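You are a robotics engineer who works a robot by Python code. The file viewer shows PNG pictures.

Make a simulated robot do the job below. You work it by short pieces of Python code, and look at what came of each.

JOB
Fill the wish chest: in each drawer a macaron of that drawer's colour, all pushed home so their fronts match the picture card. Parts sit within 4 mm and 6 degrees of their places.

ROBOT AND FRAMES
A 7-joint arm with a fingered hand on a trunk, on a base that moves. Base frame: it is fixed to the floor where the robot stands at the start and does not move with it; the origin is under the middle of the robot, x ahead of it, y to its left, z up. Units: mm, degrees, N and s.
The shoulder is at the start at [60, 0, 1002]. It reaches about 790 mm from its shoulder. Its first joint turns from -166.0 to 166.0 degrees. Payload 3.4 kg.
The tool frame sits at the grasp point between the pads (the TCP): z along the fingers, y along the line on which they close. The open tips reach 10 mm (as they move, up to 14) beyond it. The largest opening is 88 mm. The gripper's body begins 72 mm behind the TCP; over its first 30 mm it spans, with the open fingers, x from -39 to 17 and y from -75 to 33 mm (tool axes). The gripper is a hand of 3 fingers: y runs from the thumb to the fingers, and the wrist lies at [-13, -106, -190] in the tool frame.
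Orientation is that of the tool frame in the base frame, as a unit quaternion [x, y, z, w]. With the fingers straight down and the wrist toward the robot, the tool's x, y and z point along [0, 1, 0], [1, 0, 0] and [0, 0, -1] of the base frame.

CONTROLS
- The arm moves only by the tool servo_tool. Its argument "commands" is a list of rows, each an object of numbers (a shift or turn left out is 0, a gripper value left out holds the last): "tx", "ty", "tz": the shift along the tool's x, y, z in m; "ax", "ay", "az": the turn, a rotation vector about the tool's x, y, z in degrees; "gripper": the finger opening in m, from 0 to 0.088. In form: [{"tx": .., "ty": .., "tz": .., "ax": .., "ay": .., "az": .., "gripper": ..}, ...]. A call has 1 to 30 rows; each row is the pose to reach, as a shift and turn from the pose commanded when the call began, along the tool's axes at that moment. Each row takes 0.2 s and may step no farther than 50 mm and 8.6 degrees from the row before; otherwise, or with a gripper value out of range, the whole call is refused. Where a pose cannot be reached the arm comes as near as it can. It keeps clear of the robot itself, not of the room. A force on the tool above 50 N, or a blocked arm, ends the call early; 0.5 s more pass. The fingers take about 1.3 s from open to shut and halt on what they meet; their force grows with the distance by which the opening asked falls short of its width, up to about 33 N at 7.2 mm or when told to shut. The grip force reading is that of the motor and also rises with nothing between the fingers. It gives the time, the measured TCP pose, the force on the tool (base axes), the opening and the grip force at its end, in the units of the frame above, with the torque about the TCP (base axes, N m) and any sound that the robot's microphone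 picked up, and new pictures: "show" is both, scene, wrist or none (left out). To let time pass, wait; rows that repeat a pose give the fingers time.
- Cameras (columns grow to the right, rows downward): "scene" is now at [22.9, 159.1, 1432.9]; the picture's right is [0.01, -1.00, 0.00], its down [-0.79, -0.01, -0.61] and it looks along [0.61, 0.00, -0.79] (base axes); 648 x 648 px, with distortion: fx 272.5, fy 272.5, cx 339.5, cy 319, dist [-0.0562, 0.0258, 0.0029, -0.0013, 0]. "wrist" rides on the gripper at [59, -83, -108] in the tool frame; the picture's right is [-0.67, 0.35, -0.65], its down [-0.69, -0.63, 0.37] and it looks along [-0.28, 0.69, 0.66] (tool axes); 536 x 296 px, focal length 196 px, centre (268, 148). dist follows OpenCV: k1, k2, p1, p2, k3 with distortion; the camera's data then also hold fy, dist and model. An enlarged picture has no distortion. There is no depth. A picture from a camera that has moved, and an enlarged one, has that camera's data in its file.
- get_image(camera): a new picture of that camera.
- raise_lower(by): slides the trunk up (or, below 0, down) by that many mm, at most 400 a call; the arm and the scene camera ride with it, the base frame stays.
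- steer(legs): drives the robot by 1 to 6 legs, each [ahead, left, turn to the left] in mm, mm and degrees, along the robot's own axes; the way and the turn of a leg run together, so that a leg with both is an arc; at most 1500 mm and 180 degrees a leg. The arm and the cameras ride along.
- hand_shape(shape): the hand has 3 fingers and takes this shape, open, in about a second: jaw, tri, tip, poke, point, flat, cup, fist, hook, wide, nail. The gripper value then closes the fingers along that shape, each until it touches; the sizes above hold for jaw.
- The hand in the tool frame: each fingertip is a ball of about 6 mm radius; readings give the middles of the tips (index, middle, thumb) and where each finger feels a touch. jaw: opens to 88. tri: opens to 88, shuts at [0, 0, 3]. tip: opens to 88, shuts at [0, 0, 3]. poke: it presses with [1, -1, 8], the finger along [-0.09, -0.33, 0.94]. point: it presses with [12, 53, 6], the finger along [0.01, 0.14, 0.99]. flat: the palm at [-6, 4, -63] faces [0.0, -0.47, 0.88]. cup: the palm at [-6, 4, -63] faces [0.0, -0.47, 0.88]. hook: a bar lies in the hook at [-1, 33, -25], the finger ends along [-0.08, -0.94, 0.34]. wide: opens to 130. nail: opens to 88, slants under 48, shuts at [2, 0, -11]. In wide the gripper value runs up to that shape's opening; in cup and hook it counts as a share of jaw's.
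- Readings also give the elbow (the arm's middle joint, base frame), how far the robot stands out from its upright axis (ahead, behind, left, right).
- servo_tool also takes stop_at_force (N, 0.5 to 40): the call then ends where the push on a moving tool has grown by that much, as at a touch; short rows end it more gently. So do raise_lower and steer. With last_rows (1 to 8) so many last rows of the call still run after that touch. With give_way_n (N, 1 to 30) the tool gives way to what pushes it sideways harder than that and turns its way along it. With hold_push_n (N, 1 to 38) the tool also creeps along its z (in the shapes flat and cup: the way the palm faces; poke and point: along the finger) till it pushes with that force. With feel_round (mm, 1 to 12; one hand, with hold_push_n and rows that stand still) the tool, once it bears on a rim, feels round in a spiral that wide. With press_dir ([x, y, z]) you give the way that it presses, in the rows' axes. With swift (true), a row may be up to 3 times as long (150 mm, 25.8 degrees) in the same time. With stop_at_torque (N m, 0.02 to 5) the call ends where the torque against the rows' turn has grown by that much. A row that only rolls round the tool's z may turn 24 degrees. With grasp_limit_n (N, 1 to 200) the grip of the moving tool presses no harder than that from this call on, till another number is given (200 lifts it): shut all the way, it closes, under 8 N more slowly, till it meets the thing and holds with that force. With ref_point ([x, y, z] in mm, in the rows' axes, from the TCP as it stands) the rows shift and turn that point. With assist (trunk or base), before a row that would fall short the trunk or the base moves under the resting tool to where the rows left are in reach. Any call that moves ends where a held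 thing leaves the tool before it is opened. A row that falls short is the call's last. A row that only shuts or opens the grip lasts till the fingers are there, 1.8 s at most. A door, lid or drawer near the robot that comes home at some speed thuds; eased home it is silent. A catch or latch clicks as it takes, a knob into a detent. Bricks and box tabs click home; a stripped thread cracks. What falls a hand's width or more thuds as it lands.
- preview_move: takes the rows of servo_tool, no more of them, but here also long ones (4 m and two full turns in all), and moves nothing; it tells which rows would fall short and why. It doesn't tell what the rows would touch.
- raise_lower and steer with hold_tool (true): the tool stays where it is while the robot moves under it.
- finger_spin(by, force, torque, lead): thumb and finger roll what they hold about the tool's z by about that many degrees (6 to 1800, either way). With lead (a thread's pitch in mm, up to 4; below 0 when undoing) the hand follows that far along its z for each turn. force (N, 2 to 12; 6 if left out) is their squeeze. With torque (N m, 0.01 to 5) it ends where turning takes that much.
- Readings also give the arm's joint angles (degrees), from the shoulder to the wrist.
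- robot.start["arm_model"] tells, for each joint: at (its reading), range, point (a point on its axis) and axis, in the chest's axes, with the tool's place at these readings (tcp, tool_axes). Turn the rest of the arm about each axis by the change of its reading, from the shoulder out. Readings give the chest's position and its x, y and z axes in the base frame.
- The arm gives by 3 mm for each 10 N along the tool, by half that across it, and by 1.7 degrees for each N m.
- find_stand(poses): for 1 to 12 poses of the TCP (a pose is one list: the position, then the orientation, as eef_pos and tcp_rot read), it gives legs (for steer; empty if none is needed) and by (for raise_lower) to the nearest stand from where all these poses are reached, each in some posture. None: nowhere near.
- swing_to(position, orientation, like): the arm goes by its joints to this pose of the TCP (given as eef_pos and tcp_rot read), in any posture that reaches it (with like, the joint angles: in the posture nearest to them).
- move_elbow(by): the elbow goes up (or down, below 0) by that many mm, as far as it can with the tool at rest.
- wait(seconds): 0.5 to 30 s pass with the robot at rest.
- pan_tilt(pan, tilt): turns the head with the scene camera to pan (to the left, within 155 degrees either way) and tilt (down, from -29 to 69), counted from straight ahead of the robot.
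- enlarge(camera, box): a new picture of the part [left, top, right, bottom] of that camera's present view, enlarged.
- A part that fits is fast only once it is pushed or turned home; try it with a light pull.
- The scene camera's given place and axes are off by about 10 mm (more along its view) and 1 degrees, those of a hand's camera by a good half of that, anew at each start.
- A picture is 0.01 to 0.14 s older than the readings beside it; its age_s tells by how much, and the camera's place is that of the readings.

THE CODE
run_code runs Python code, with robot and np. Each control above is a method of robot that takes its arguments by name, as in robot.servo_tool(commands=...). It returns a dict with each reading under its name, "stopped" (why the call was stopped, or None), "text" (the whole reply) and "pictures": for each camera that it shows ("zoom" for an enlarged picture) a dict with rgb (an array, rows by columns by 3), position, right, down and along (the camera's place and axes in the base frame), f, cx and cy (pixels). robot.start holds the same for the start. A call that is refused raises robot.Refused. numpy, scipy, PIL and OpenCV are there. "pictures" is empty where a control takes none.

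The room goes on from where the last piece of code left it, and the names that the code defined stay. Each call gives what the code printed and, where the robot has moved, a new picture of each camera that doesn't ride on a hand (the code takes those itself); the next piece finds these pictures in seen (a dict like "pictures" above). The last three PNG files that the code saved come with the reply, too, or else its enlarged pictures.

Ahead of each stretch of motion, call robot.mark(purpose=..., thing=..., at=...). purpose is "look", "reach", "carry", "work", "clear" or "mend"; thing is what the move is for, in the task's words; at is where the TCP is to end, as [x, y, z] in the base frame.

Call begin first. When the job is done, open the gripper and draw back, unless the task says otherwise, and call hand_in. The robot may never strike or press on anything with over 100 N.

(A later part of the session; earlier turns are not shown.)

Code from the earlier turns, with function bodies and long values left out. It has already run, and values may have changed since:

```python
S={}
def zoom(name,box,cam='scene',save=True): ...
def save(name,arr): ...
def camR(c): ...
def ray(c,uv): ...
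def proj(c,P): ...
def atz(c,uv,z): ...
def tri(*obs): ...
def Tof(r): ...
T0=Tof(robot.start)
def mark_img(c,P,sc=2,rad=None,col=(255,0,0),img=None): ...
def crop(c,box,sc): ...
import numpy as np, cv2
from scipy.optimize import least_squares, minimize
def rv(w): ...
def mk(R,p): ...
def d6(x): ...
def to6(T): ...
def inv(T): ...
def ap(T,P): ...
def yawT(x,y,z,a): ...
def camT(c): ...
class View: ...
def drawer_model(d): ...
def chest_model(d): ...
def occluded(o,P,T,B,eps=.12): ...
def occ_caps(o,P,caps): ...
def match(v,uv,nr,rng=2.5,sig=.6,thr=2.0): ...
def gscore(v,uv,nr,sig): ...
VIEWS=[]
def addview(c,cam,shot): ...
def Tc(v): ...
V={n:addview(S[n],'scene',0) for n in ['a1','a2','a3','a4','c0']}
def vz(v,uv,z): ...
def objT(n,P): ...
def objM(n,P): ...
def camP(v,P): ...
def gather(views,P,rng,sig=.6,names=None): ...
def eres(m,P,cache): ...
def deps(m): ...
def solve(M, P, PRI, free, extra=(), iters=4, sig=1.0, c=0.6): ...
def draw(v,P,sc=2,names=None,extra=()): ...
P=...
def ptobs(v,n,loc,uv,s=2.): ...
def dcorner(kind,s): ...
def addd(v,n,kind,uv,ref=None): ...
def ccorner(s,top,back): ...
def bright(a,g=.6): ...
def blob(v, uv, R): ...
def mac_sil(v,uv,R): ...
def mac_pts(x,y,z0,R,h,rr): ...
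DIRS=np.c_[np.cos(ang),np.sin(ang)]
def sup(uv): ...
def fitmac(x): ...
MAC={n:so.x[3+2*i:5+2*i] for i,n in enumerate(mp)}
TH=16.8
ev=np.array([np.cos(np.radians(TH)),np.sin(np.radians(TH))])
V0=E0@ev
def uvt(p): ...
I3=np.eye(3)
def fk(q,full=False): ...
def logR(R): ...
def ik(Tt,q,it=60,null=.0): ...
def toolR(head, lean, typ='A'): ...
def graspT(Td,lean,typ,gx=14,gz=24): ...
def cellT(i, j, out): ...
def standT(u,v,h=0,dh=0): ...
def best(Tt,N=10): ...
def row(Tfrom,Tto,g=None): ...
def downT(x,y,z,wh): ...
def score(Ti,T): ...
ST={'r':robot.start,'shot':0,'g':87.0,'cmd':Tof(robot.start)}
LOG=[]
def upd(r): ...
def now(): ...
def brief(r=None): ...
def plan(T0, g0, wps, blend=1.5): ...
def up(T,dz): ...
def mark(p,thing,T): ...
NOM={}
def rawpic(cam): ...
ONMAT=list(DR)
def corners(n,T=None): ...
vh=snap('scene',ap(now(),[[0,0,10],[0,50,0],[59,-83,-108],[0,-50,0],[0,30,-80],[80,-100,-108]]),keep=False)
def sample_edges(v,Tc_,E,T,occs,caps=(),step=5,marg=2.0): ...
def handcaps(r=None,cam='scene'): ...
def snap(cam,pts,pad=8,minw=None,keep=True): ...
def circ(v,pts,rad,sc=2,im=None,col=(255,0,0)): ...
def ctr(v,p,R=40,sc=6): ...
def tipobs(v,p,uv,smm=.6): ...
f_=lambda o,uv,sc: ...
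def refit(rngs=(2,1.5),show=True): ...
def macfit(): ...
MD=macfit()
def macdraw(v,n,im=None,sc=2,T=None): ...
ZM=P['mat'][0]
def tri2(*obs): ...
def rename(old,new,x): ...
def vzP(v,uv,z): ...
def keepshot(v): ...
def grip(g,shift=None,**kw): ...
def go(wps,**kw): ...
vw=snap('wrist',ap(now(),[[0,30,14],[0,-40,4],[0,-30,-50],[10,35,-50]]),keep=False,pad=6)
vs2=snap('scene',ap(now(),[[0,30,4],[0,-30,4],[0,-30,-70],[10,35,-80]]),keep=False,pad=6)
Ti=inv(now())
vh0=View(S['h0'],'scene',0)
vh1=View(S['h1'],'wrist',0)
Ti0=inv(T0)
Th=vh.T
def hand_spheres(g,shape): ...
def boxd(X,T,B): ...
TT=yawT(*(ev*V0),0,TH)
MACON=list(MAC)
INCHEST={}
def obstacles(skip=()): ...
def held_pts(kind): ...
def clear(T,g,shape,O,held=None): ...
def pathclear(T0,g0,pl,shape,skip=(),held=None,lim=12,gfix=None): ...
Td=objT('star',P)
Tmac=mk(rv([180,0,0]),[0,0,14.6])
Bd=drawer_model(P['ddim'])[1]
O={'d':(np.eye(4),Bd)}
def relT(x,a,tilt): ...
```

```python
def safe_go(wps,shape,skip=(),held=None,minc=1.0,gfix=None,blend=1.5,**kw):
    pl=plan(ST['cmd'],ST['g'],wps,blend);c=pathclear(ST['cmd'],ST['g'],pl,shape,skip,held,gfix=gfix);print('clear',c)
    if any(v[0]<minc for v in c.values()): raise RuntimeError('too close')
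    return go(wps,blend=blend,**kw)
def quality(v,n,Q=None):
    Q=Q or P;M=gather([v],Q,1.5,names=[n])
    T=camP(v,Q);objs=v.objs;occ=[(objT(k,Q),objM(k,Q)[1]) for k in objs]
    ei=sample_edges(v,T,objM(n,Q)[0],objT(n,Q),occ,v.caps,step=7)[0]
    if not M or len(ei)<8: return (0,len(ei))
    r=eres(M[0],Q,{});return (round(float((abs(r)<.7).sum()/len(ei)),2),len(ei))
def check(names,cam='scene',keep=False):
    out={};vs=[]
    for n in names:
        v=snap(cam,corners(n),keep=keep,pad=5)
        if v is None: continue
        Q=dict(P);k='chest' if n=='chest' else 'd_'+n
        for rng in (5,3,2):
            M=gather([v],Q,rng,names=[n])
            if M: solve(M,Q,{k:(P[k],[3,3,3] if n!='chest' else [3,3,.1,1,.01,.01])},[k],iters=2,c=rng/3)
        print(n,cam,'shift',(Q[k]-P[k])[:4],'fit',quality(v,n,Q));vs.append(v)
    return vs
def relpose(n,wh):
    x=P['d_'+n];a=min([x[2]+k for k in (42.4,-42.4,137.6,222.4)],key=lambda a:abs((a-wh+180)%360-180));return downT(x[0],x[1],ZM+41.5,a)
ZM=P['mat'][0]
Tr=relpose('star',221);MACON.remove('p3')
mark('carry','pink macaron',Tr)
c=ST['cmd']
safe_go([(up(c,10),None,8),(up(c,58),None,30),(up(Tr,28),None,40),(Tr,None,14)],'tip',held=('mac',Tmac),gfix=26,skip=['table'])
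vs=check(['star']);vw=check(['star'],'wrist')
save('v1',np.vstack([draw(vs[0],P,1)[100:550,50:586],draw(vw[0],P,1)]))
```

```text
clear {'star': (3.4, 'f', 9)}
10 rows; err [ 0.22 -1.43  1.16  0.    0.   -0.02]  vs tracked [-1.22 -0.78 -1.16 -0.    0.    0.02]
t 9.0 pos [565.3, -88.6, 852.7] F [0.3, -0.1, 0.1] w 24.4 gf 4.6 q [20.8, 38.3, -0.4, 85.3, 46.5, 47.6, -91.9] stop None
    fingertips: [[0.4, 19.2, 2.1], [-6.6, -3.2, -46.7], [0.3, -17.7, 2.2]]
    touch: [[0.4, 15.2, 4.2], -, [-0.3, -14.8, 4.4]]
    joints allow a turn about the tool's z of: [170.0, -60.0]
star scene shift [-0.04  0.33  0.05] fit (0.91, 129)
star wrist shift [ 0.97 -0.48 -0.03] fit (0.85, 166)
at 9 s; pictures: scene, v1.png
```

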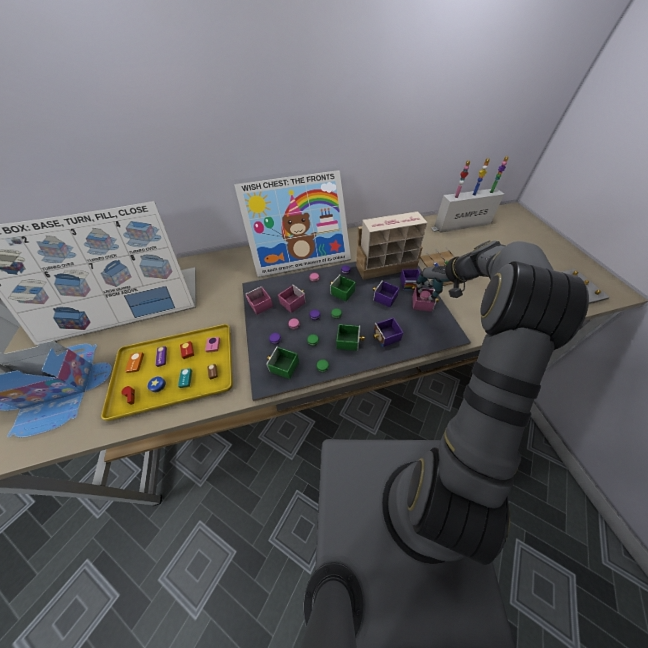

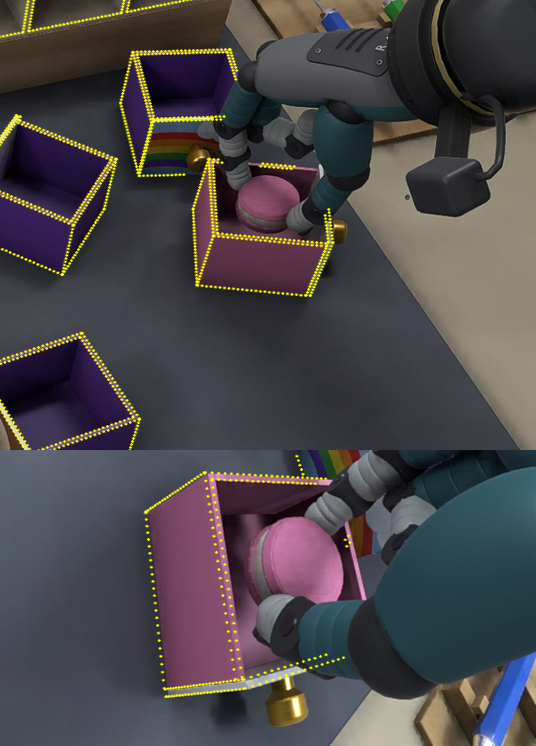

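```python
def macedge(v,xy,z0=None,rng=6):
    z0=ZM if z0 is None else z0;xy=np.array(xy,float);T=camP(v,P)
    for rg in (rng,rng*.6,max(2,rng*.35)):
        X=mac_pts(*xy,z0,*MD);uv=v.pr(T,X);i=(uv@DIRS.T).argmax(0);X=X[i];uv=uv[i]
        ok=(uv[:,0]>4)&(uv[:,0]<v.w-5)&(uv[:,1]>4)&(uv[:,1]<v.h-5)&~occ_caps(T[:3,3],X,v.caps)
        if ok.sum()<10: return None,0
        X,uv,nr=X[ok],uv[ok],DIRS[ok]
        s=np.arange(-rg-1,rg+1.01,.25);pr=v.samp(.8,uv[:,None]+nr[:,None]*s[None,:,None]);ch=pr/pr.sum(-1,keepdims=True)
        g=np.linalg.norm(ch[:,6:]-ch[:,:-6],axis=-1);j=g.argmax(1);off=s[3:-3][j];good=g.max(1)>.012
        if good.sum()<8: return None,0
        f=lambda d:(((v.pr(T,X+[d[0],d[1],0])-uv)*nr).sum(1)+d[2]-off)[good]
        so=least_squares(lambda d:np.r_[f(d),d[2]*.5],[0,0,0],loss='cauchy',f_scale=1.);xy=xy+so.x[:2]
    return xy,round(float((abs(f(so.x))<1.2).sum()/len(X)),2)
def maccheck(n,cam='scene',use=True):
    v=snap(cam,mac_pts(*MAC[n],ZM,*MD)[::8],keep=False,pad=6)
    if v is None: print(n,'not in view');return None
    xy,q=macedge(v,MAC[n],rng=6 if cam=='scene' else 12)
    print(n,cam,None if xy is None else xy-MAC[n],q)
    if use and xy is not None and q>.55: MAC[n]=xy
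    return v
def relax(k=.4):
    x=to6(inv(ST['cmd'])@now());ST['cmd']=ST['cmd']@d6(x*k)
def yawof(T): return np.degrees(np.arctan2(-T[1,1],-T[0,1]))%360
def to_mac(n,wh,name,via=(),lift=34):
    Tg=downT(*MAC[n],ZM+12.5,wh);c=ST['cmd'];mark('reach',name,Tg)
    w=[(up(c,14),ST['g'],14),(up(c,lift),ST['g'],30)]+list(via)+[(up(Tg,62),42,45),(up(Tg,22),42,28),(Tg,42,14)]
    safe_go(w,'tip',minc=0.5);relax()
relax(.6)
maccheck('g3');check(['greenF'])
mark('clear','pink macaron',ST['cmd'])
grip(32)
to_mac('g3',265,'green macaron')
v=maccheck('g3','wrist');print('in tool',ap(inv(now()),[*MAC['g3'],ZM]))
vs=snap('scene',corners('star'),keep=False)
save('v1',np.vstack([draw(vs,P,1)[150:500,50:586],macdraw(v,'g3',sc=1)]))
```

```text
g3 scene [0.04 0.82] 1.0
greenF scene shift [-0.05  0.2  -0.  ] fit (1.0, 196)
t 10.2 pos [565.1, -88.4, 852.3] F [-1.0, -1.2, -0.2] w 30.2 gf 0.0 q [20.8, 38.2, -0.4, 85.4, 46.6, 47.4, -92.0] stop None
    mean force: [-0.05, -0.11, -0.03]
    fingertips: [[-0.1, 21.5, 3.8], [-6.8, -3.4, -42.1], [-0.2, -22.4, 1.7]]
    joints allow a turn about the tool's z of: [170.0, -60.0]
clear {'star': (2.6, 'f', 0), 'g3': (5.8, 'f', 13), 'table': (2.5, 'f', 14)}
15 rows; err [ 2.79  0.71  0.16 -0.   -0.11 -0.27]  vs tracked [-2.72  0.95 -0.16 -0.   -0.11  0.27]
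t 14.5 pos [353.4, 198.0, 822.7] F [-0.6, 0.1, 0.0] w 41.1 gf 0.1 q [3.9, 15.8, 21.9, 129.5, 56.5, 34.3, -115.7] stop None
    fingertips: [[-0.8, 26.0, 4.3], [-7.2, -3.6, -40.3], [0.2, -28.3, 2.9]]
    joints allow a turn about the tool's z of: [40.0, -170.0]
g3 wrist [-0.3  -1.11] 0.68
in tool [ 2.94 -2.09 12.65]
at 14 s; pictures: scene, v1.png
```

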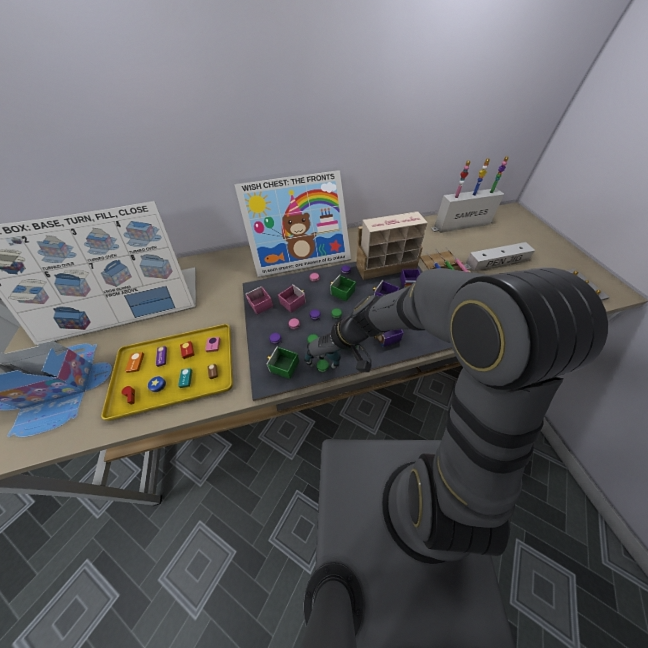

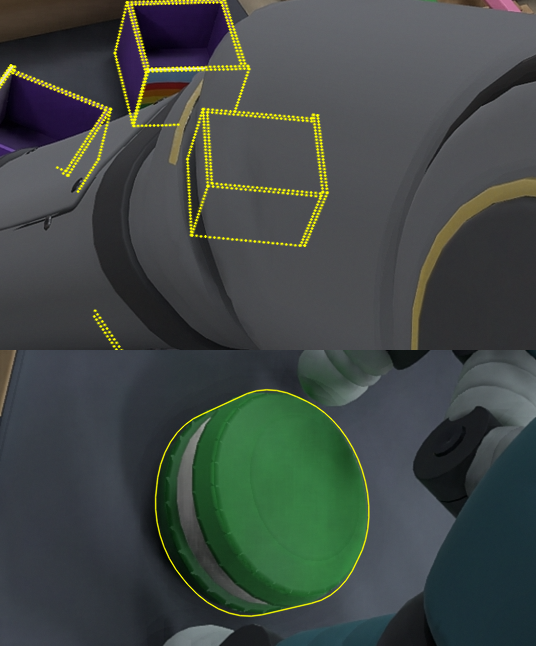

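```python
def wrist_survey(names,maxd=330):
    out=[]
    for n in names:
        c=corners(n);T=camT(rawpic('wrist')) if NOM.get('wrist',(None,))[0]!=ST['shot'] else camT(NOM['wrist'][1])
        if np.linalg.norm(c.mean(0)-T[:3,3])>maxd: continue
        v=snap('wrist',c,pad=3,keep=False)
        if v is None: continue
        Tc_=camP(v,P);occ=[(objT(k,P),objM(k,P)[1]) for k in v.objs]
        ei=sample_edges(v,Tc_,objM(n,P)[0],objT(n,P),occ,v.caps,step=7)[0]
        if len(ei)>50: VIEWS.append(v);keepshot(v);out.append((n,v))
    return out
def fit_shots(views,rngs=(8,5,3,2)):
    ks=list({('shot',v.cam,v.shot) for v in views})
    for rng in rngs:
        M=gather(views,P,rng,sig=max(.6,rng/5))
        if M: sd,r=solve(M,P,{k:(np.zeros(6),[1,1,1,.25,.25,.25]) for k in ks},ks,iters=2,c=rng/3)
    return [P[k] for k in ks]
sv=wrist_survey(ONMAT+['chest']);print([n for n,v in sv],fit_shots([v for n,v in sv]))
def pinch(n):
    t=np.array(ST['r']['fingertips']);m=ap(inv(now()),[*MAC[n],ZM]);d=np.array([m[0]-.2,m[1]+.6,m[2]-12.6])
    grip(0,[*d,0,0,0] if np.linalg.norm(d[:2])>1.2 or abs(d[2])>1.2 else None,grasp_limit_n=5)
    assert 20<ST['r']['gripper_width']<31
    MACON.remove(n);ST['Tmac']=mk(rv([180,0,0]),[0,0,now()[2,3]-ZM])
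def carry_mac(n,wh,name,via=()):
    Tr=relpose(n,wh);c=ST['cmd'];mark('carry',name,Tr)
    safe_go([(up(c,10),None,8),(up(c,58),None,30)]+list(via)+[(up(Tr,28),None,45),(Tr,None,14)],'tip',held=('mac',ST['Tmac']),gfix=26,skip=['table']);relax()
    print('clearance at release',clear(now(),31,'tip',{n:obstacles()[n]}))
pinch('g3');carry_mac('greenF',293,'green macaron')
vs=check(['greenF']);vw=check(['greenF'],'wrist',keep=True)
save('v1',np.vstack([draw(vs[0],P,1)[100:550,50:586],draw(vw[0],P,1)]))
```

```text
['greenF', 'face'] [array([ 0.78, -0.44,  0.43,  0.03, -0.17,  0.02])]
t 16.2 pos [348.5, 196.4, 822.3] F [0.1, -0.7, 0.3] w 21.5 gf 4.8 q [4.2, 15.2, 22.1, 130.4, 57.1, 34.3, -116.3] stop None
    fingertips: [[-0.3, 16.5, 3.2], [-7.4, -3.2, -44.9], [0.7, -19.9, 2.8]]
    touch: [[-1.5, 12.8, 4.1], -, [-1.6, -15.5, 2.9]]
    joints allow a turn about the tool's z of: [40.0, -170.0]
clear {'greenF': (3.8, 'f', 9)}
10 rows; err [0.96 1.89 1.46 0.11 0.02 0.05]  vs tracked [-1.63  1.37 -1.46 -0.11 -0.02 -0.05]
t 18.7 pos [352.9, 293.6, 853.0] F [0.1, -0.1, 0.2] w 21.1 gf 5.1 q [-7.8, 27.9, 25.9, 105.7, 34.1, 49.0, -105.3] stop None
    fingertips: [[-0.3, 16.5, 3.2], [-7.2, -2.0, -48.1], [-2.2, -19.7, 3.4]]
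    touch: [[-1.2, 13.2, 4.0], -, [-3.5, -15.5, 3.2]]
    joints allow a turn about the tool's z of: [60.0, -140.0]
clearance at release {'greenF': (np.float64(1.6112358012722918), np.str_('f'))}
greenF scene shift [-0.11  0.17 -0.01] fit (0.96, 147)
greenF wrist shift [0.06 0.69 0.03] fit (0.84, 158)
at 19 s; pictures: scene, v1.png
```

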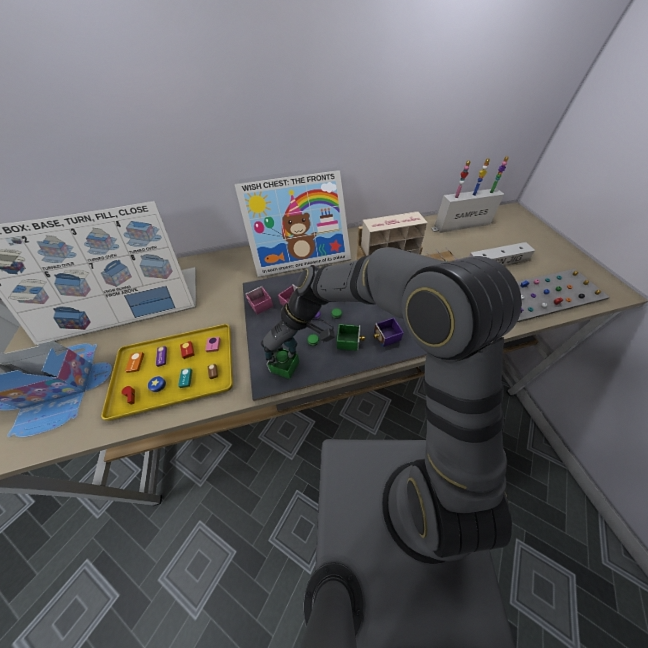

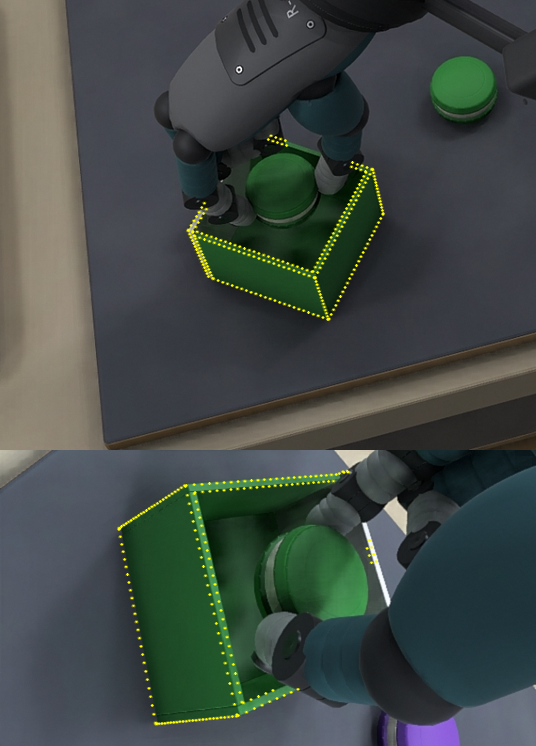

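```python
for v in VIEWS:
    if v.cam=='wrist' and hasattr(v,'T'): print(v.shot,to6(inv(v.T)@v.Tn))
print(0,to6(inv(T0)@V['wa'].Tn))
r=robot.get_image(camera='wrist');print(r['text'],r.keys(),to6(inv(now())@camT(r['pictures']['wrist'])))
for L in LOG: print(L['t'],L['eef_pos'],L['robot x, y, heading'],L['chest position'],np.array(L['chest axes'])[2]*1000, to6(inv(Tof(L))@mk(np.array(L['chest axes']).T,L['chest position'])@fk(np.array(L['joint angles']))))
```

```text
2 [  59.53  -82.43 -108.25  -41.47   46.74  130.93]
2 [  59.53  -82.43 -108.25  -41.47   46.74  130.93]
2 [  59.53  -82.43 -108.25  -41.47   46.74  130.93]
2 [  59.53  -82.43 -108.25  -41.47   46.74  130.93]
2 [  59.53  -82.43 -108.25  -41.47   46.74  130.93]
2 [  59.53  -82.43 -108.25  -41.47   46.74  130.93]
3 [  59.61  -83.2  -107.54  -41.44   46.86  130.95]
3 [  59.61  -83.2  -107.54  -41.44   46.86  130.95]
3 [  59.61  -83.2  -107.54  -41.44   46.86  130.95]
7 [  60.36  -83.61 -107.33  -41.54   46.75  130.85]
7 [  60.36  -83.61 -107.33  -41.54   46.75  130.85]
9 [  59.63  -83.5  -107.99  -41.32   47.04  130.86]
0 [  59.35  -83.75 -107.5   -41.54   46.83  130.8 ]
taken dict_keys(['stopped', 'text', 'taken', 'pictures']) [  59.63  -83.5  -107.99  -41.32   47.04  130.86]
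0.9 [297.5, -173.0, 1187.3] [0.0, -2.9, -0.2] [-0.1, 0.8, 1002.2] [  -0.8    0.4 1000. ] [ 0.23  1.86 -1.43  0.02  0.02 -0.04]
3.5 [437.7, -118.7, 877.0] [0.0, -2.9, -0.2] [0.4, 0.6, 1002.2] [  -0.3    0.2 1000. ] [-0.89  1.15 -0.3   0.07  0.12  0.04]
4.9 [442.4, -119.5, 825.7] [0.0, -2.9, -0.2] [0.4, 0.6, 1002.2] [  -0.3    0.2 1000. ] [-0.47  0.91 -0.4   0.02  0.23  0.02]
6.6 [440.7, -118.3, 824.6] [0.0, -2.9, -0.2] [0.4, 0.6, 1002.2] [  -0.3    0.2 1000. ] [-1.57  0.97 -0.53  0.01  0.13  0.11]
9.0 [565.3, -88.6, 852.7] [0.0, -2.9, -0.2] [-0.5, 1.7, 1001.3] [   0.     0.2 1000. ] [ 0.39  1.62  1.63  0.05  0.03 -0.02]
10.2 [565.1, -88.4, 852.3] [0.0, -2.9, -0.2] [-0.5, 1.8, 1001.3] [   0.     0.3 1000. ] [-0.32  1.79  0.81  0.03 -0.05 -0.03]
14.5 [353.4, 198.0, 822.7] [0.0, -2.9, -0.2] [-0.8, 2.2, 1001.3] [  -0.3    0.7 1000. ] [1.06 0.25 0.18 0.15 0.09 0.04]
16.2 [348.5, 196.4, 822.3] [0.0, -2.9, -0.2] [-0.9, 2.2, 1001.3] [  -0.4    0.7 1000. ] [-0.08  0.75 -0.15  0.12  0.13  0.06]
18.7 [352.9, 293.6, 853.0] [0.0, -2.9, -0.2] [-1.1, 0.0, 1002.5] [  -0.3    0.9 1000. ] [ 1.39 -2.4  -0.84 -0.04  0.16  0.03]
at 19 s; pictures: none, as the robot has not moved
```

```python
refit((3,2,1.5))
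for k in P:
    if isinstance(k,tuple): print(k,P[k])
ZM=P['mat'][0]
def camoff():
    L={v.shot:to6(inv(v.T)@v.Tn) for v in VIEWS if v.cam=='wrist' and hasattr(v,'T')};L[0]=to6(inv(T0)@V['wa'].Tn)
    L.update(COFF);return d6(np.mean(list(L.values()),0))
COFF={}
def now2():
    # tool pose from the hand camera's place
    if NOM.get('wrist',(None,))[0]!=ST['shot']: rawpic('wrist')
    Tn=camT(NOM['wrist'][1]);COFF[ST['shot']]=to6(inv(now())@Tn);return Tn@inv(camoff())
print(to6(inv(now())@now2()))
```

```text
9697 0.16029124875144327 tips [-0.19  0.62  0.52  1.13 -0.35  0.06 -0.29  0.47  0.63 -0.41]
cal_scene [ 9.    3.37 14.92  0.18 -0.38 -0.27] [0.51 0.54 0.66 0.05 0.05 0.08]
cal_wrist [-2.79 -4.15  3.31 -0.11  0.37  0.53] [0.37 0.38 0.63 0.06 0.05 0.06]
mat [809.93  -0.02  -0.  ] [0.78 0.02 0.02]
ddim [52.39 53.78 37.23  1.96 52.23  2.06  0.07 40.21] [0.06 0.07 0.05 0.01 0.07 0.02 0.06 0.06]
cdim [53.69 41.78  3.24  3.16 59.86  2.9 ] [0.08 0.06 0.06 0.04 0.18 0.07]
chest [690.84  -5.25 852.75 196.63   0.01   0.03] [0.73 0.63 0.76 0.08 0.03 0.04]
d_pinkL [553.76 391.17  37.02] [0.68 0.7  0.14]
d_pink2 [561.83 297.61 -43.46] [0.64 0.63 0.14]
d_greenF [351.74 291.8   70.7 ] [0.47 0.45 0.1 ]
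d_greenB [606.46 148.2   58.99] [0.63 0.58 0.1 ]
d_face [428.86 135.06 -95.48] [0.45 0.39 0.08]
d_purM [584.5   19.83  59.85] [0.61 0.51 0.09]
d_rain [ 648.05  -62.53 -177.03] [0.7  0.58 0.11]
d_belly [447.16  27.52 112.79] [0.46 0.37 0.08]
d_pinkR [506.3  -71.92 -96.21] [0.55 0.43 0.1 ]
d_star [565.24 -86.87 -96.45] [0.63 0.49 0.18]
shots [0.28 0.16 0.14 0.04 0.04 0.04]
('shot', 'wrist', 2) [-0.35  0.04  0.14  0.06  0.06 -0.04]
('shot', 'scene', 0) [-0.04  0.03 -0.02  0.01  0.    0.01]
('shot', 'wrist', 0) [ 0.24 -0.14  0.05 -0.05  0.02  0.08]
('shot', 'scene', 3) [ 0.06 -0.03  0.03  0.01 -0.01 -0.01]
('shot', 'wrist', 3) [ 0.16 -0.01 -0.27  0.03  0.01  0.01]
('shot', 'wrist', 7) [ 0.34 -0.36  0.2   0.03 -0.03 -0.01]
('shot', 'wrist', 9) [-0.47  0.18 -0.04 -0.03 -0.06 -0.01]
[ 0.3   0.06 -0.27 -0.1   0.14 -0.07]
at 19 s; pictures: none, as the robot has not moved
```

```python
def est():
    a=now();return a@d6(to6(inv(a)@now2())*.5)
def to_mac(n,wh,name,via=(),lift=34,tilt=np.eye(4)):
    Tg=downT(*MAC[n],ZM+12.6,wh)@tilt;c=ST['cmd'];mark('reach',name,Tg);ST['tilt']=tilt
    w=[(up(c,14),ST['g'],14),(up(c,lift),ST['g'],30)]+list(via)+[(up(Tg,62),44,45),(up(Tg,20),44,24)]
    c2=pathclear(up(Tg,20),44,[(up(Tg,10),44),(Tg,42)],'tip',skip=[n,'table']);print('descent',c2);assert all(v[0]>3 for v in c2.values())
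    safe_go(w,'tip',minc=0.3);ST['Tg']=Tg
def pinch(n):
    v=maccheck(n,'wrist');Tg=ST['Tg'].copy();Tg[:2,3]=MAC[n]-Tg[:2,0]*.0+Tg[:2,1]*.6
    e=est();x=to6(inv(ST['cmd'])@e);ref=ST['cmd']@d6(x*.75);ST['cmd']=ref
    rows=[row(ref,T,g) for T,g in plan(ref,ST['g'],[(Tg,40,12)],1.)]
    rows+=[row(ref,Tg,40),row(ref,Tg,0)]
    r=upd(robot.servo_tool(commands=rows,grasp_limit_n=5));ST['g']=0;ST['cmd']=Tg;print('err',to6(inv(Tg)@now()));brief()
    assert 19<ST['r']['gripper_width']<31
    MACON.remove(n);ST['Tmac']=mk(rv([180,0,0]),[0,0,now()[2,3]-ZM]);return v
def release(name):
    mark('clear',name,ST['cmd']);grip(32)
maccheck('v3');check(['belly'])
release('green macaron')
to_mac('v3',268,'purple macaron')
v=maccheck('v3','wrist',use=False)
vs=snap('scene',corners('greenF'),keep=False)
save('v1',np.vstack([draw(vs,P,1)[150:500,50:586],macdraw(v,'v3',sc=1)]))
```

```text
v3 scene None 0
belly scene shift [-0.07  0.04 -0.05] fit (0.99, 173)
t 20.3 pos [353.1, 293.8, 852.8] F [-0.8, 0.2, 0.1] w 33.1 gf 0.0 q [-7.8, 28.0, 25.9, 105.7, 34.1, 48.9, -105.3] stop None
    mean force: [0.01, 0.01, -0.25]
    fingertips: [[0.3, 22.1, 2.7], [-7.1, -2.9, -40.8], [-1.0, -22.7, 2.8]]
    joints allow a turn about the tool's z of: [60.0, -140.0]
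descent {}
clear {'greenF': (2.7, 'f', 0), 'v3': (11.4, 'f', 8)}
9 rows; err [-0.93 -0.07 -0.73 -0.34  0.01  0.17]  vs tracked [ 0.92 -0.11  0.73  0.34 -0.01 -0.17]
t 22.6 pos [429.0, 326.4, 841.8] F [0.4, 0.6, -0.3] w 42.7 gf 0.1 q [-13.7, 35.6, 20.9, 94.8, 33.5, 36.3, -84.0] stop None
    fingertips: [[-0.9, 26.9, 3.1], [-6.4, -2.8, -39.9], [0.0, -28.2, 3.1]]
    joints allow a turn about the tool's z of: [180.0, -80.0]
v3 wrist [-0.3   1.64] 0.78
at 23 s; pictures: scene, v1.png
```

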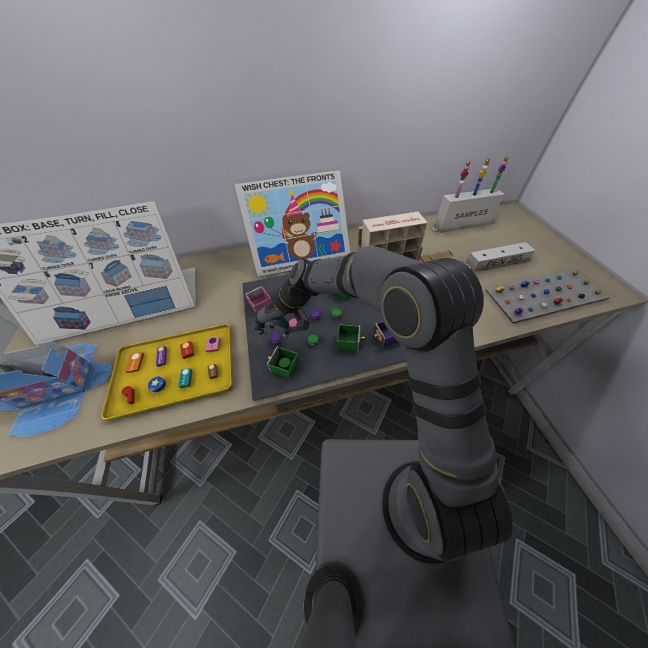

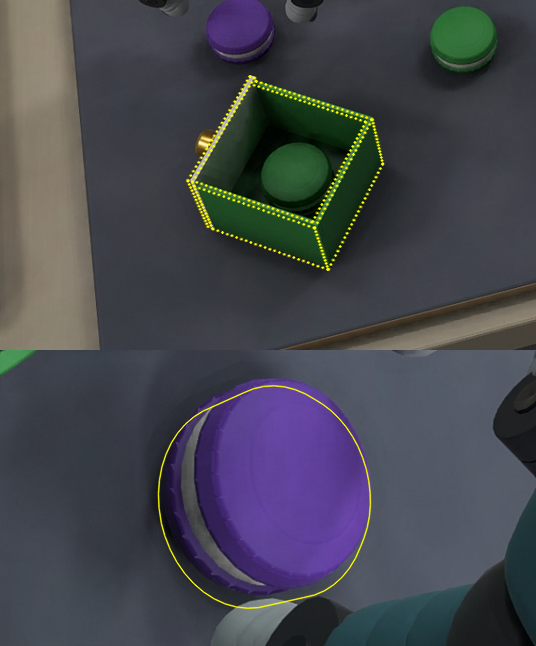

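```python
MD=np.array([14.6,16.6,3.5])
sv=wrist_survey(ONMAT,260);print([n for n,v in sv])
pinch('v3');carry_mac('belly',250,'purple macaron')
vs=check(['belly']);vw=check(['belly'],'wrist',keep=True)
save('v1',np.vstack([draw(vs[0],P,1)[100:550,50:586],draw(vw[0],P,1)]))
```

```text
['pink2', 'greenF']
v3 wrist [-0.05  1.88] 0.81
err [ 0.9   0.11  0.03 -0.11  0.   -0.05]
t 24.9 pos [429.0, 329.1, 822.5] F [0.9, 0.0, -0.2] w 25.7 gf 5.1 q [-13.2, 38.5, 21.8, 94.7, 34.2, 33.8, -86.2] stop None
    mean force: [0.25, -0.08, -0.23]
    fingertips: [[-0.1, 19.1, 2.8], [-7.1, -2.7, -44.2], [-0.1, -20.0, 3.1]]
    touch: [[-0.4, 15.6, 2.6], -, [0.1, -14.9, 2.4]]
    joints allow a turn about the tool's z of: [180.0, -80.0]
clear {'belly': (2.9, 'f', 13)}
14 rows; err [-0.26 -0.72 -1.33  0.11 -0.02  0.02]  vs tracked [ 0.   -0.76  1.33 -0.11  0.02 -0.02]
t 28.1 pos [446.9, 26.8, 850.1] F [-0.6, -0.1, 0.8] w 24.5 gf 4.7 q [19.9, 21.2, 8.7, 113.4, 46.0, 50.4, -114.0] stop None
    fingertips: [[-0.1, 19.1, 2.8], [-6.9, -1.7, -47.6], [0.1, -18.3, 3.2]]
    touch: [[-0.7, 15.4, 3.2], -, [1.6, -13.8, 3.1]]
    joints allow a turn about the tool's z of: [60.0, -150.0]
clearance at release {'belly': (np.float64(1.1081885361012827), np.str_('f'))}
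belly scene shift [ 0.04  0.02 -0.04] fit (0.94, 130)
belly wrist shift [-0.9  -0.61 -0.18] fit (0.78, 164)
at 28 s; pictures: scene, v1.png
```

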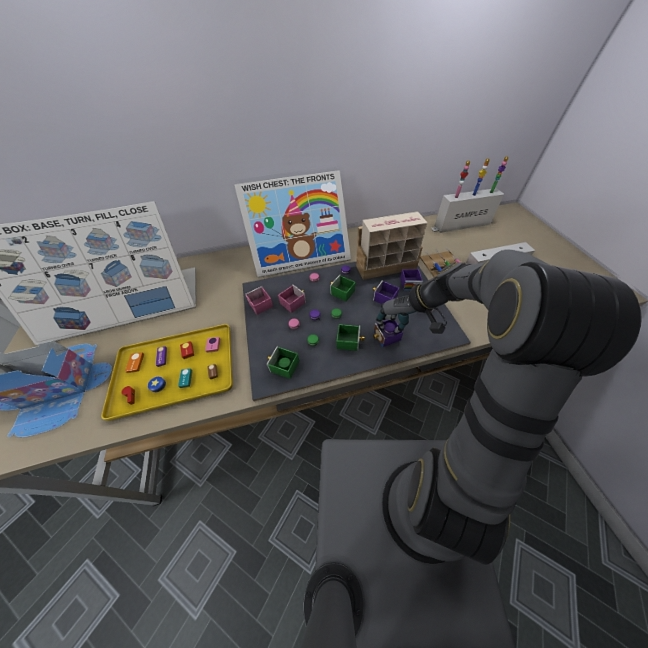

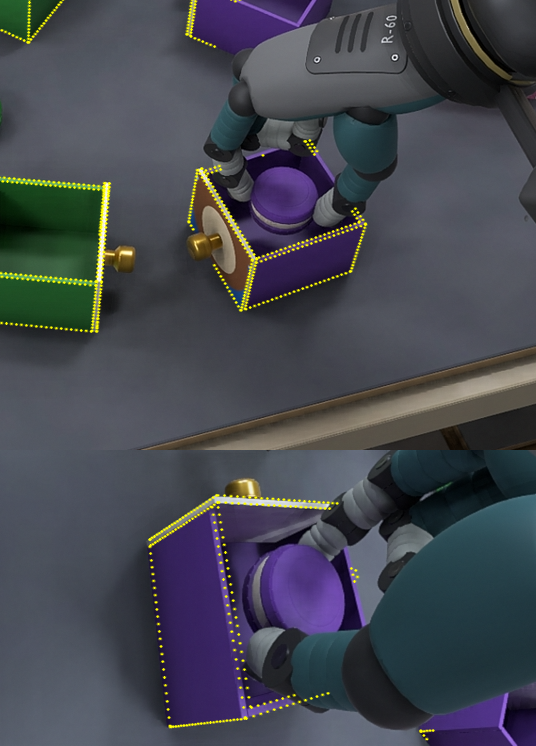

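```python
maccheck('g2');check(['face'])
release('purple macaron')
to_mac('g2',232,'green macaron')
sv=wrist_survey(ONMAT,260);print([n for n,v in sv])
vs0=check(['belly','face'])
pinch('g2');carry_mac('face',222,'green macaron')
vs=check(['face','belly','star']);vw=check(['face'],'wrist',keep=True)
save('v1',np.hstack([np.vstack([draw(vs[0],P,1)[100:550,50:586],draw(vw[0],P,1)]),np.vstack([draw(vs0[0],P,1)[140:513,50:586],draw(vs[2],P,1)[140:513,50:586]])]))
```

```text
g2 scene [0.3  0.84] 1.0
face scene shift [ 0.01 -0.   -0.  ] fit (0.98, 171)
t 29.1 pos [446.9, 26.8, 850.4] F [-0.5, -0.4, -1.2] w 30.5 gf 0.0 q [19.9, 21.1, 8.7, 113.4, 45.9, 50.4, -113.9] stop None
    mean force: [-0.02, 0.07, 0.08]
    fingertips: [[0.5, 22.5, 3.2], [-6.9, -2.0, -47.1], [0.0, -22.8, 3.2]]
    joints allow a turn about the tool's z of: [60.0, -150.0]
descent {}
clear {'belly': (2.0, 'f', 0), 'g2': (9.8, 'f', 9)}
10 rows; err [-0.55 -1.51 -0.23  0.51  0.43 -0.28]  vs tracked [-0.5  -1.52  0.23 -0.14  0.65  0.28]
t 31.6 pos [425.7, 225.0, 842.3] F [0.4, 0.0, -0.2] w 42.9 gf 0.1 q [-1.5, 18.1, 23.2, 121.8, 51.4, 14.1, -77.3] stop None
    fingertips: [[0.2, 27.3, 3.4], [-7.4, -2.6, -40.4], [0.3, -27.9, 3.5]]
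    joints allow a turn about the tool's z of: [10.0, -180.0]
['greenF', 'face']
belly scene shift [-0.6  -0.56 -0.97] fit (0.95, 173)
face scene shift [-0.06  0.06 -0.03] fit (0.99, 127)
g2 wrist [0.83 0.3 ] 0.67
err [-0.71 -0.17 -1.47  0.03 -0.25 -0.3 ]
t 34.1 pos [427.9, 226.7, 824.0] F [-0.3, -0.3, -0.4] w 24.9 gf 4.3 q [1.5, 21.9, 27.1, 121.8, 54.3, 10.2, -82.8] stop None
    mean force: [0.01, -0.15, -0.09]
    fingertips: [[0.3, 18.4, 2.6], [-6.3, -3.5, -44.0], [-0.4, -18.8, 2.9]]
    touch: [[0.6, 15.0, 3.3], -, [-0.3, -14.9, 2.7]]
    joints allow a turn about the tool's z of: [20.0, -180.0]
clear {'face': (3.4, 'f', 8)}
9 rows; err [-0.86  0.74  0.37 -0.05 -0.1   0.34]  vs tracked [ 1.13 -0.14 -0.37 -0.05 -0.1  -0.34]
t 36.4 pos [428.0, 135.8, 851.8] F [0.3, 0.4, -0.6] w 21.6 gf 5.0 q [5.8, 9.3, 16.5, 130.1, 62.4, 18.5, -89.1] stop None
    fingertips: [[-0.3, 17.3, 3.8], [-6.8, -1.9, -48.0], [0.5, -19.4, 3.6]]
    touch: [[-0.5, 15.6, 3.5], -, [0.1, -15.1, 3.2]]
    joints allow a turn about the tool's z of: [10.0, -190.0]
clearance at release {'face': (np.float64(1.55152246800347), np.str_('f'))}
face scene shift [-0.08  0.09  0.23] fit (0.91, 68)
belly scene shift [-0.66 -0.51 -0.91] fit (1.0, 94)
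star scene shift [-0.25  0.51 -0.93] fit (0.13, 107)
face wrist shift [0.65 0.54 0.18] fit (0.79, 155)
at 36 s; pictures: scene, v1.png
```

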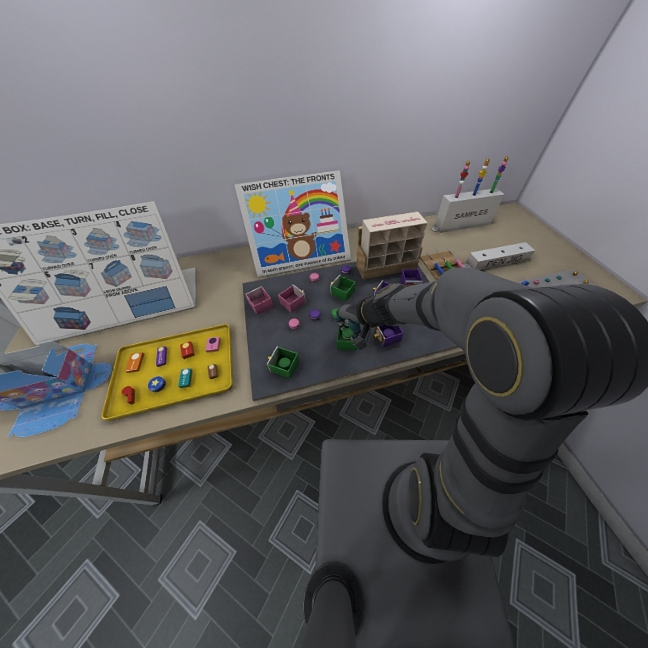

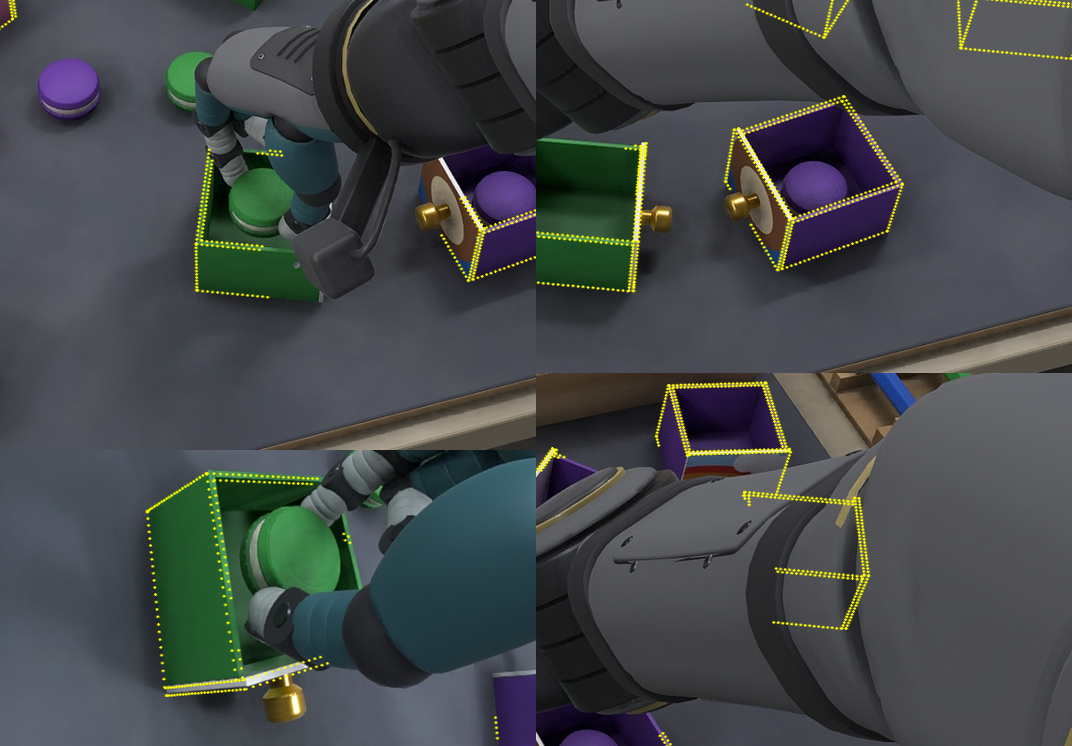

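```python
def graspT(Td,lean,typ,gz=25,front=24.5):
    R=toolR(0,lean,typ);tipsx=(np.array([[5.3,0,3.6],[-9.4,0,4.4]])@R.T)[:,0]
    return Td@mk(R,[front-tipsx.max(),0,gz])
print([to6(graspT(np.eye(4),30,t)) for t in 'AB'])
ps={'starA':graspT(objT('star',P),30,'A'),'starB':graspT(objT('star',P),35,'B'),'faceA':graspT(objT('face',P),30,'A'),'bellyB':graspT(objT('belly',P),35,'B'),'greenFA':graspT(objT('greenF',P),30,'A'),'pink2B':graspT(objT('pink2',P),35,'B'),
    'greenBA':graspT(objT('greenB',P),30,'A'),'purMA':graspT(objT('purM',P),30,'A'),'cRtA':graspT(cellT(1,2,-50),30,'A'),'cRbA':graspT(cellT(1,0,-50),30,'A'),'cLbA':graspT(cellT(-1,0,10),30,'A'),'cMbB':graspT(cellT(0,0,10),35,'B'),'cLtB':graspT(cellT(-1,2,10),35,'B')}
print(' '*18,' '.join('%7s'%k for k in ps))
for h,v in ((0,-240),(0,-275),(70,-260)):
  for u in (-130,-90,-50):
    Ti=inv(standT(u,v,h));print('%5d %5d %5d '%(u,v,h),' '.join('%7.0f'%score(Ti,T) for T in ps.values()))
O=obstacles()
for k,n in [('starA','star'),('starB','star'),('faceA','face'),('bellyB','belly'),('greenFA','greenF'),('pink2B','pink2'),('greenBA','greenB'),('purMA','purM')]:
    print(k,{a:(round(b[0],1),str(b[1])) for a,b in clear(ps[k],66,'jaw',O).items() if b[0]<15})
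print('rain',{a:(round(b[0],1),str(b[1])) for a,b in clear(graspT(objT('rain',P),30,'A'),66,'jaw',O).items() if b[0]<15})
for lean in (25,30,35,40):
    print(lean,[{a:(round(b[0],1),str(b[1])) for a,b in clear(graspT(cellT(0,0,-55),lean,t)@mk(I3,[0,0,0]),52,'jaw',{'chest':O['chest']}).items()} for t in 'AB'],
      [round(min(boxd(ap(graspT(cellT(0,0,-55+20),lean,t),hand_spheres(20,'jaw')[0][hand_spheres(20,'jaw')[2]!='f']),*O['chest'])-hand_spheres(20,'jaw')[1][hand_spheres(20,'jaw')[2]!='f']),1) for t in 'AB'])
```

```text
[array([ 21.71,   0.  ,  25.  , 173.87,   0.  , -46.59]), array([  18.56,    0.  ,   25.  ,    0.  , -150.  ,   -0.  ])]
                     starA   starB   faceA  bellyB greenFA  pink2B greenBA   purMA    cRtA    cRbA    cLbA    cMbB    cLtB
 -130  -240     0       15      11      25      27      26      53      26      23      36      44      33      20      27
  -90  -240     0        9      18      26      26      24      51      33      44      45      37      31      19      21
  -50  -240     0        4      26      27      27      33      22      44      41      37      32      43      20      23
 -130  -275     0       12      17      26      22      23      61      32      54      34      52      23      27      30
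  -90  -275     0        8      24      34      23      28      57      22      29      29      22      42      28      23
  -50  -275     0        0      31      28      19      37      50      30      47      23      37      52      29      33
 -130  -260    70       21      17      32      31      31      62      39      55      39      32      20      25      28
  -90  -260    70       17      24      29      23      31      59      47      52      32      27      42      25      26
  -50  -260    70        8      32      23      29      26      59      45      46      30      24      38      26      25
starA {'star': (np.float64(5.9), 'f'), 'table': (np.float64(13.4), 'f'), 'pens': (np.float64(5.0), 'f')}
starB {'star': (np.float64(5.6), 'f'), 'table': (np.float64(10.0), 'f'), 'pens': (np.float64(-1.4), 'f')}
faceA {'face': (np.float64(5.9), 'f'), 'table': (np.float64(13.4), 'f')}
bellyB {'belly': (np.float64(5.6), 'f'), 'table': (np.float64(10.0), 'f')}
greenFA {'greenF': (np.float64(5.9), 'f'), 'table': (np.float64(13.4), 'f')}
pink2B {'pink2': (np.float64(5.6), 'f'), 'table': (np.float64(9.9), 'f')}
greenBA {'greenB': (np.float64(5.9), 'f'), 'table': (np.float64(13.3), 'f')}
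purMA {'purM': (np.float64(5.9), 'f'), 'table': (np.float64(13.3), 'f')}
rain {'purM': (np.float64(9.2), 'f'), 'rain': (np.float64(5.9), 'f'), 'table': (np.float64(13.3), 'f'), 'pens': (np.float64(11.8), 'f')}
25 [{'chest': (np.float64(-8.0), 'h')}, {'chest': (np.float64(-9.3), 'f')}] [np.float64(11.5), np.float64(-0.3)]
30 [{'chest': (np.float64(-7.8), 'f')}, {'chest': (np.float64(-9.1), 'f')}] [np.float64(21.6), np.float64(2.7)]
35 [{'chest': (np.float64(-7.8), 'f')}, {'chest': (np.float64(-7.7), 'f')}] [np.float64(31.7), np.float64(9.5)]
40 [{'chest': (np.float64(-8.0), 'f')}, {'chest': (np.float64(-8.1), 'f')}] [np.float64(35.4), np.float64(18.2)]
at 36 s; pictures: none, as the robot has not moved
```

```python
def drive(u,v,dh=0):
    r=ST['r'];A=np.array(r['chest axes']);h0=np.degrees(np.arctan2(A[0,1],A[0,0]));p0=np.array(r['chest position'][:2])
    T=standT(u,v,0,dh);th=TH+dh-h0;d=rv([0,0,-(h0+th/2)])[:2,:2]@(T[:2,3]-p0)/np.sinc(th/360)
    print('leg',d,th);r=upd(robot.steer(legs=[[float(d[0]),float(d[1]),float(th)]]));brief()
    print(r['robot x, y, heading'],r['chest position'],r['chest axes'],uvt(r['chest position']))
    ST['cmd']=est();return r
release('green macaron')
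c=ST['cmd'];mark('clear','green macaron',up(c,48))
safe_go([(up(c,14),32,14),(up(c,48),38,30)],'tip',minc=.2)
mark('reach','purple macaron',[471,206,900])
drive(-75,-265)
```

```text
t 38.0 pos [428.0, 136.0, 852.0] F [-0.3, 0.7, 0.3] w 34.7 gf 0.2 q [5.8, 9.2, 16.6, 130.1, 62.4, 18.5, -89.0] stop None
    mean force: [0.0, 0.1, 0.06]
    fingertips: [[-0.4, 22.2, 3.7], [-6.9, -2.6, -40.5], [0.9, -23.6, 1.9]]
    joints allow a turn about the tool's z of: [10.0, -190.0]
clear {'face': (2.2, 'f', 0)}
4 rows; err [-1.42 -1.05 -0.18 -0.03 -0.06  0.21]  vs tracked [ 0.17 -1.76  0.17 -0.03 -0.06 -0.21]
t 39.3 pos [427.1, 134.3, 899.4] F [-0.3, -0.5, -0.7] w 37.9 gf 0.0 q [3.5, 1.8, 13.8, 127.7, 46.9, 25.5, -71.0] stop None
    fingertips: [[-0.4, 24.3, 2.9], [-6.9, -2.6, -40.4], [-0.1, -25.1, 2.3]]
    joints allow a turn about the tool's z of: [10.0, -180.0]
leg [ 94.2  -62.24] 16.8
t 40.7 pos [470.2, 207.2, 900.7] F [0.2, 0.6, -0.3] w 38.0 gf 0.1 q [3.5, 1.8, 13.8, 127.7, 47.0, 25.5, -71.0] stop None
    fingertips: [[-0.4, 24.3, 2.9], [-6.9, -2.6, -40.4], [-0.1, -25.1, 2.3]]
[99.1, -50.6, 17.0] [99.0, -46.9, 1001.3] [[0.9565, 0.2917, 0.0009], [-0.2917, 0.9565, -0.0009], [-0.0011, 0.0006, 1.0]] [ -73.51 -266.34]
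at 41 s; pictures: scene
```

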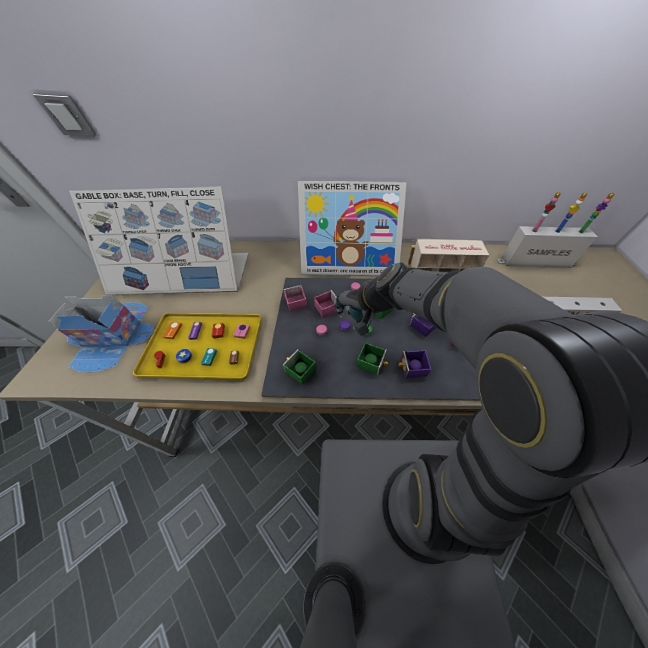

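```python
vs=check(['pinkL','pink2','purM','greenF','face','belly'])
sv=wrist_survey(['pinkL','pink2','greenB'],300);print([n for n,v in sv],fit_shots([v for n,v in sv]))
for n in ['p2','v2','p1']: maccheck(n,use=False)
save('v1',np.hstack([draw(vs[0],P,1),draw(vs[4],P,1)]))
save('v2',np.hstack([draw(v,P,1) for n,v in sv]))
```

```text
pinkL scene shift [-0.39 -0.4   0.06] fit (0.98, 160)
pink2 scene shift [-0.24 -0.22  0.02] fit (0.98, 127)
purM scene shift [-0.27 -0.21 -0.06] fit (0.59, 169)
greenF scene shift [ 0.46 -0.82  0.75] fit (0.99, 198)
face scene shift [-0.61 -0.34 -0.38] fit (0.95, 186)
belly scene shift [-0.84 -0.86 -1.01] fit (0.99, 188)
['pink2', 'greenB'] [array([-0.1 , -0.17,  0.67, -0.05, -0.05, -0.03])]
p2 scene [0.12 0.85] 1.0
v2 scene [0.15 0.65] 1.0
p1 scene None 0
at 41 s; pictures: v1.png, v2.png
```

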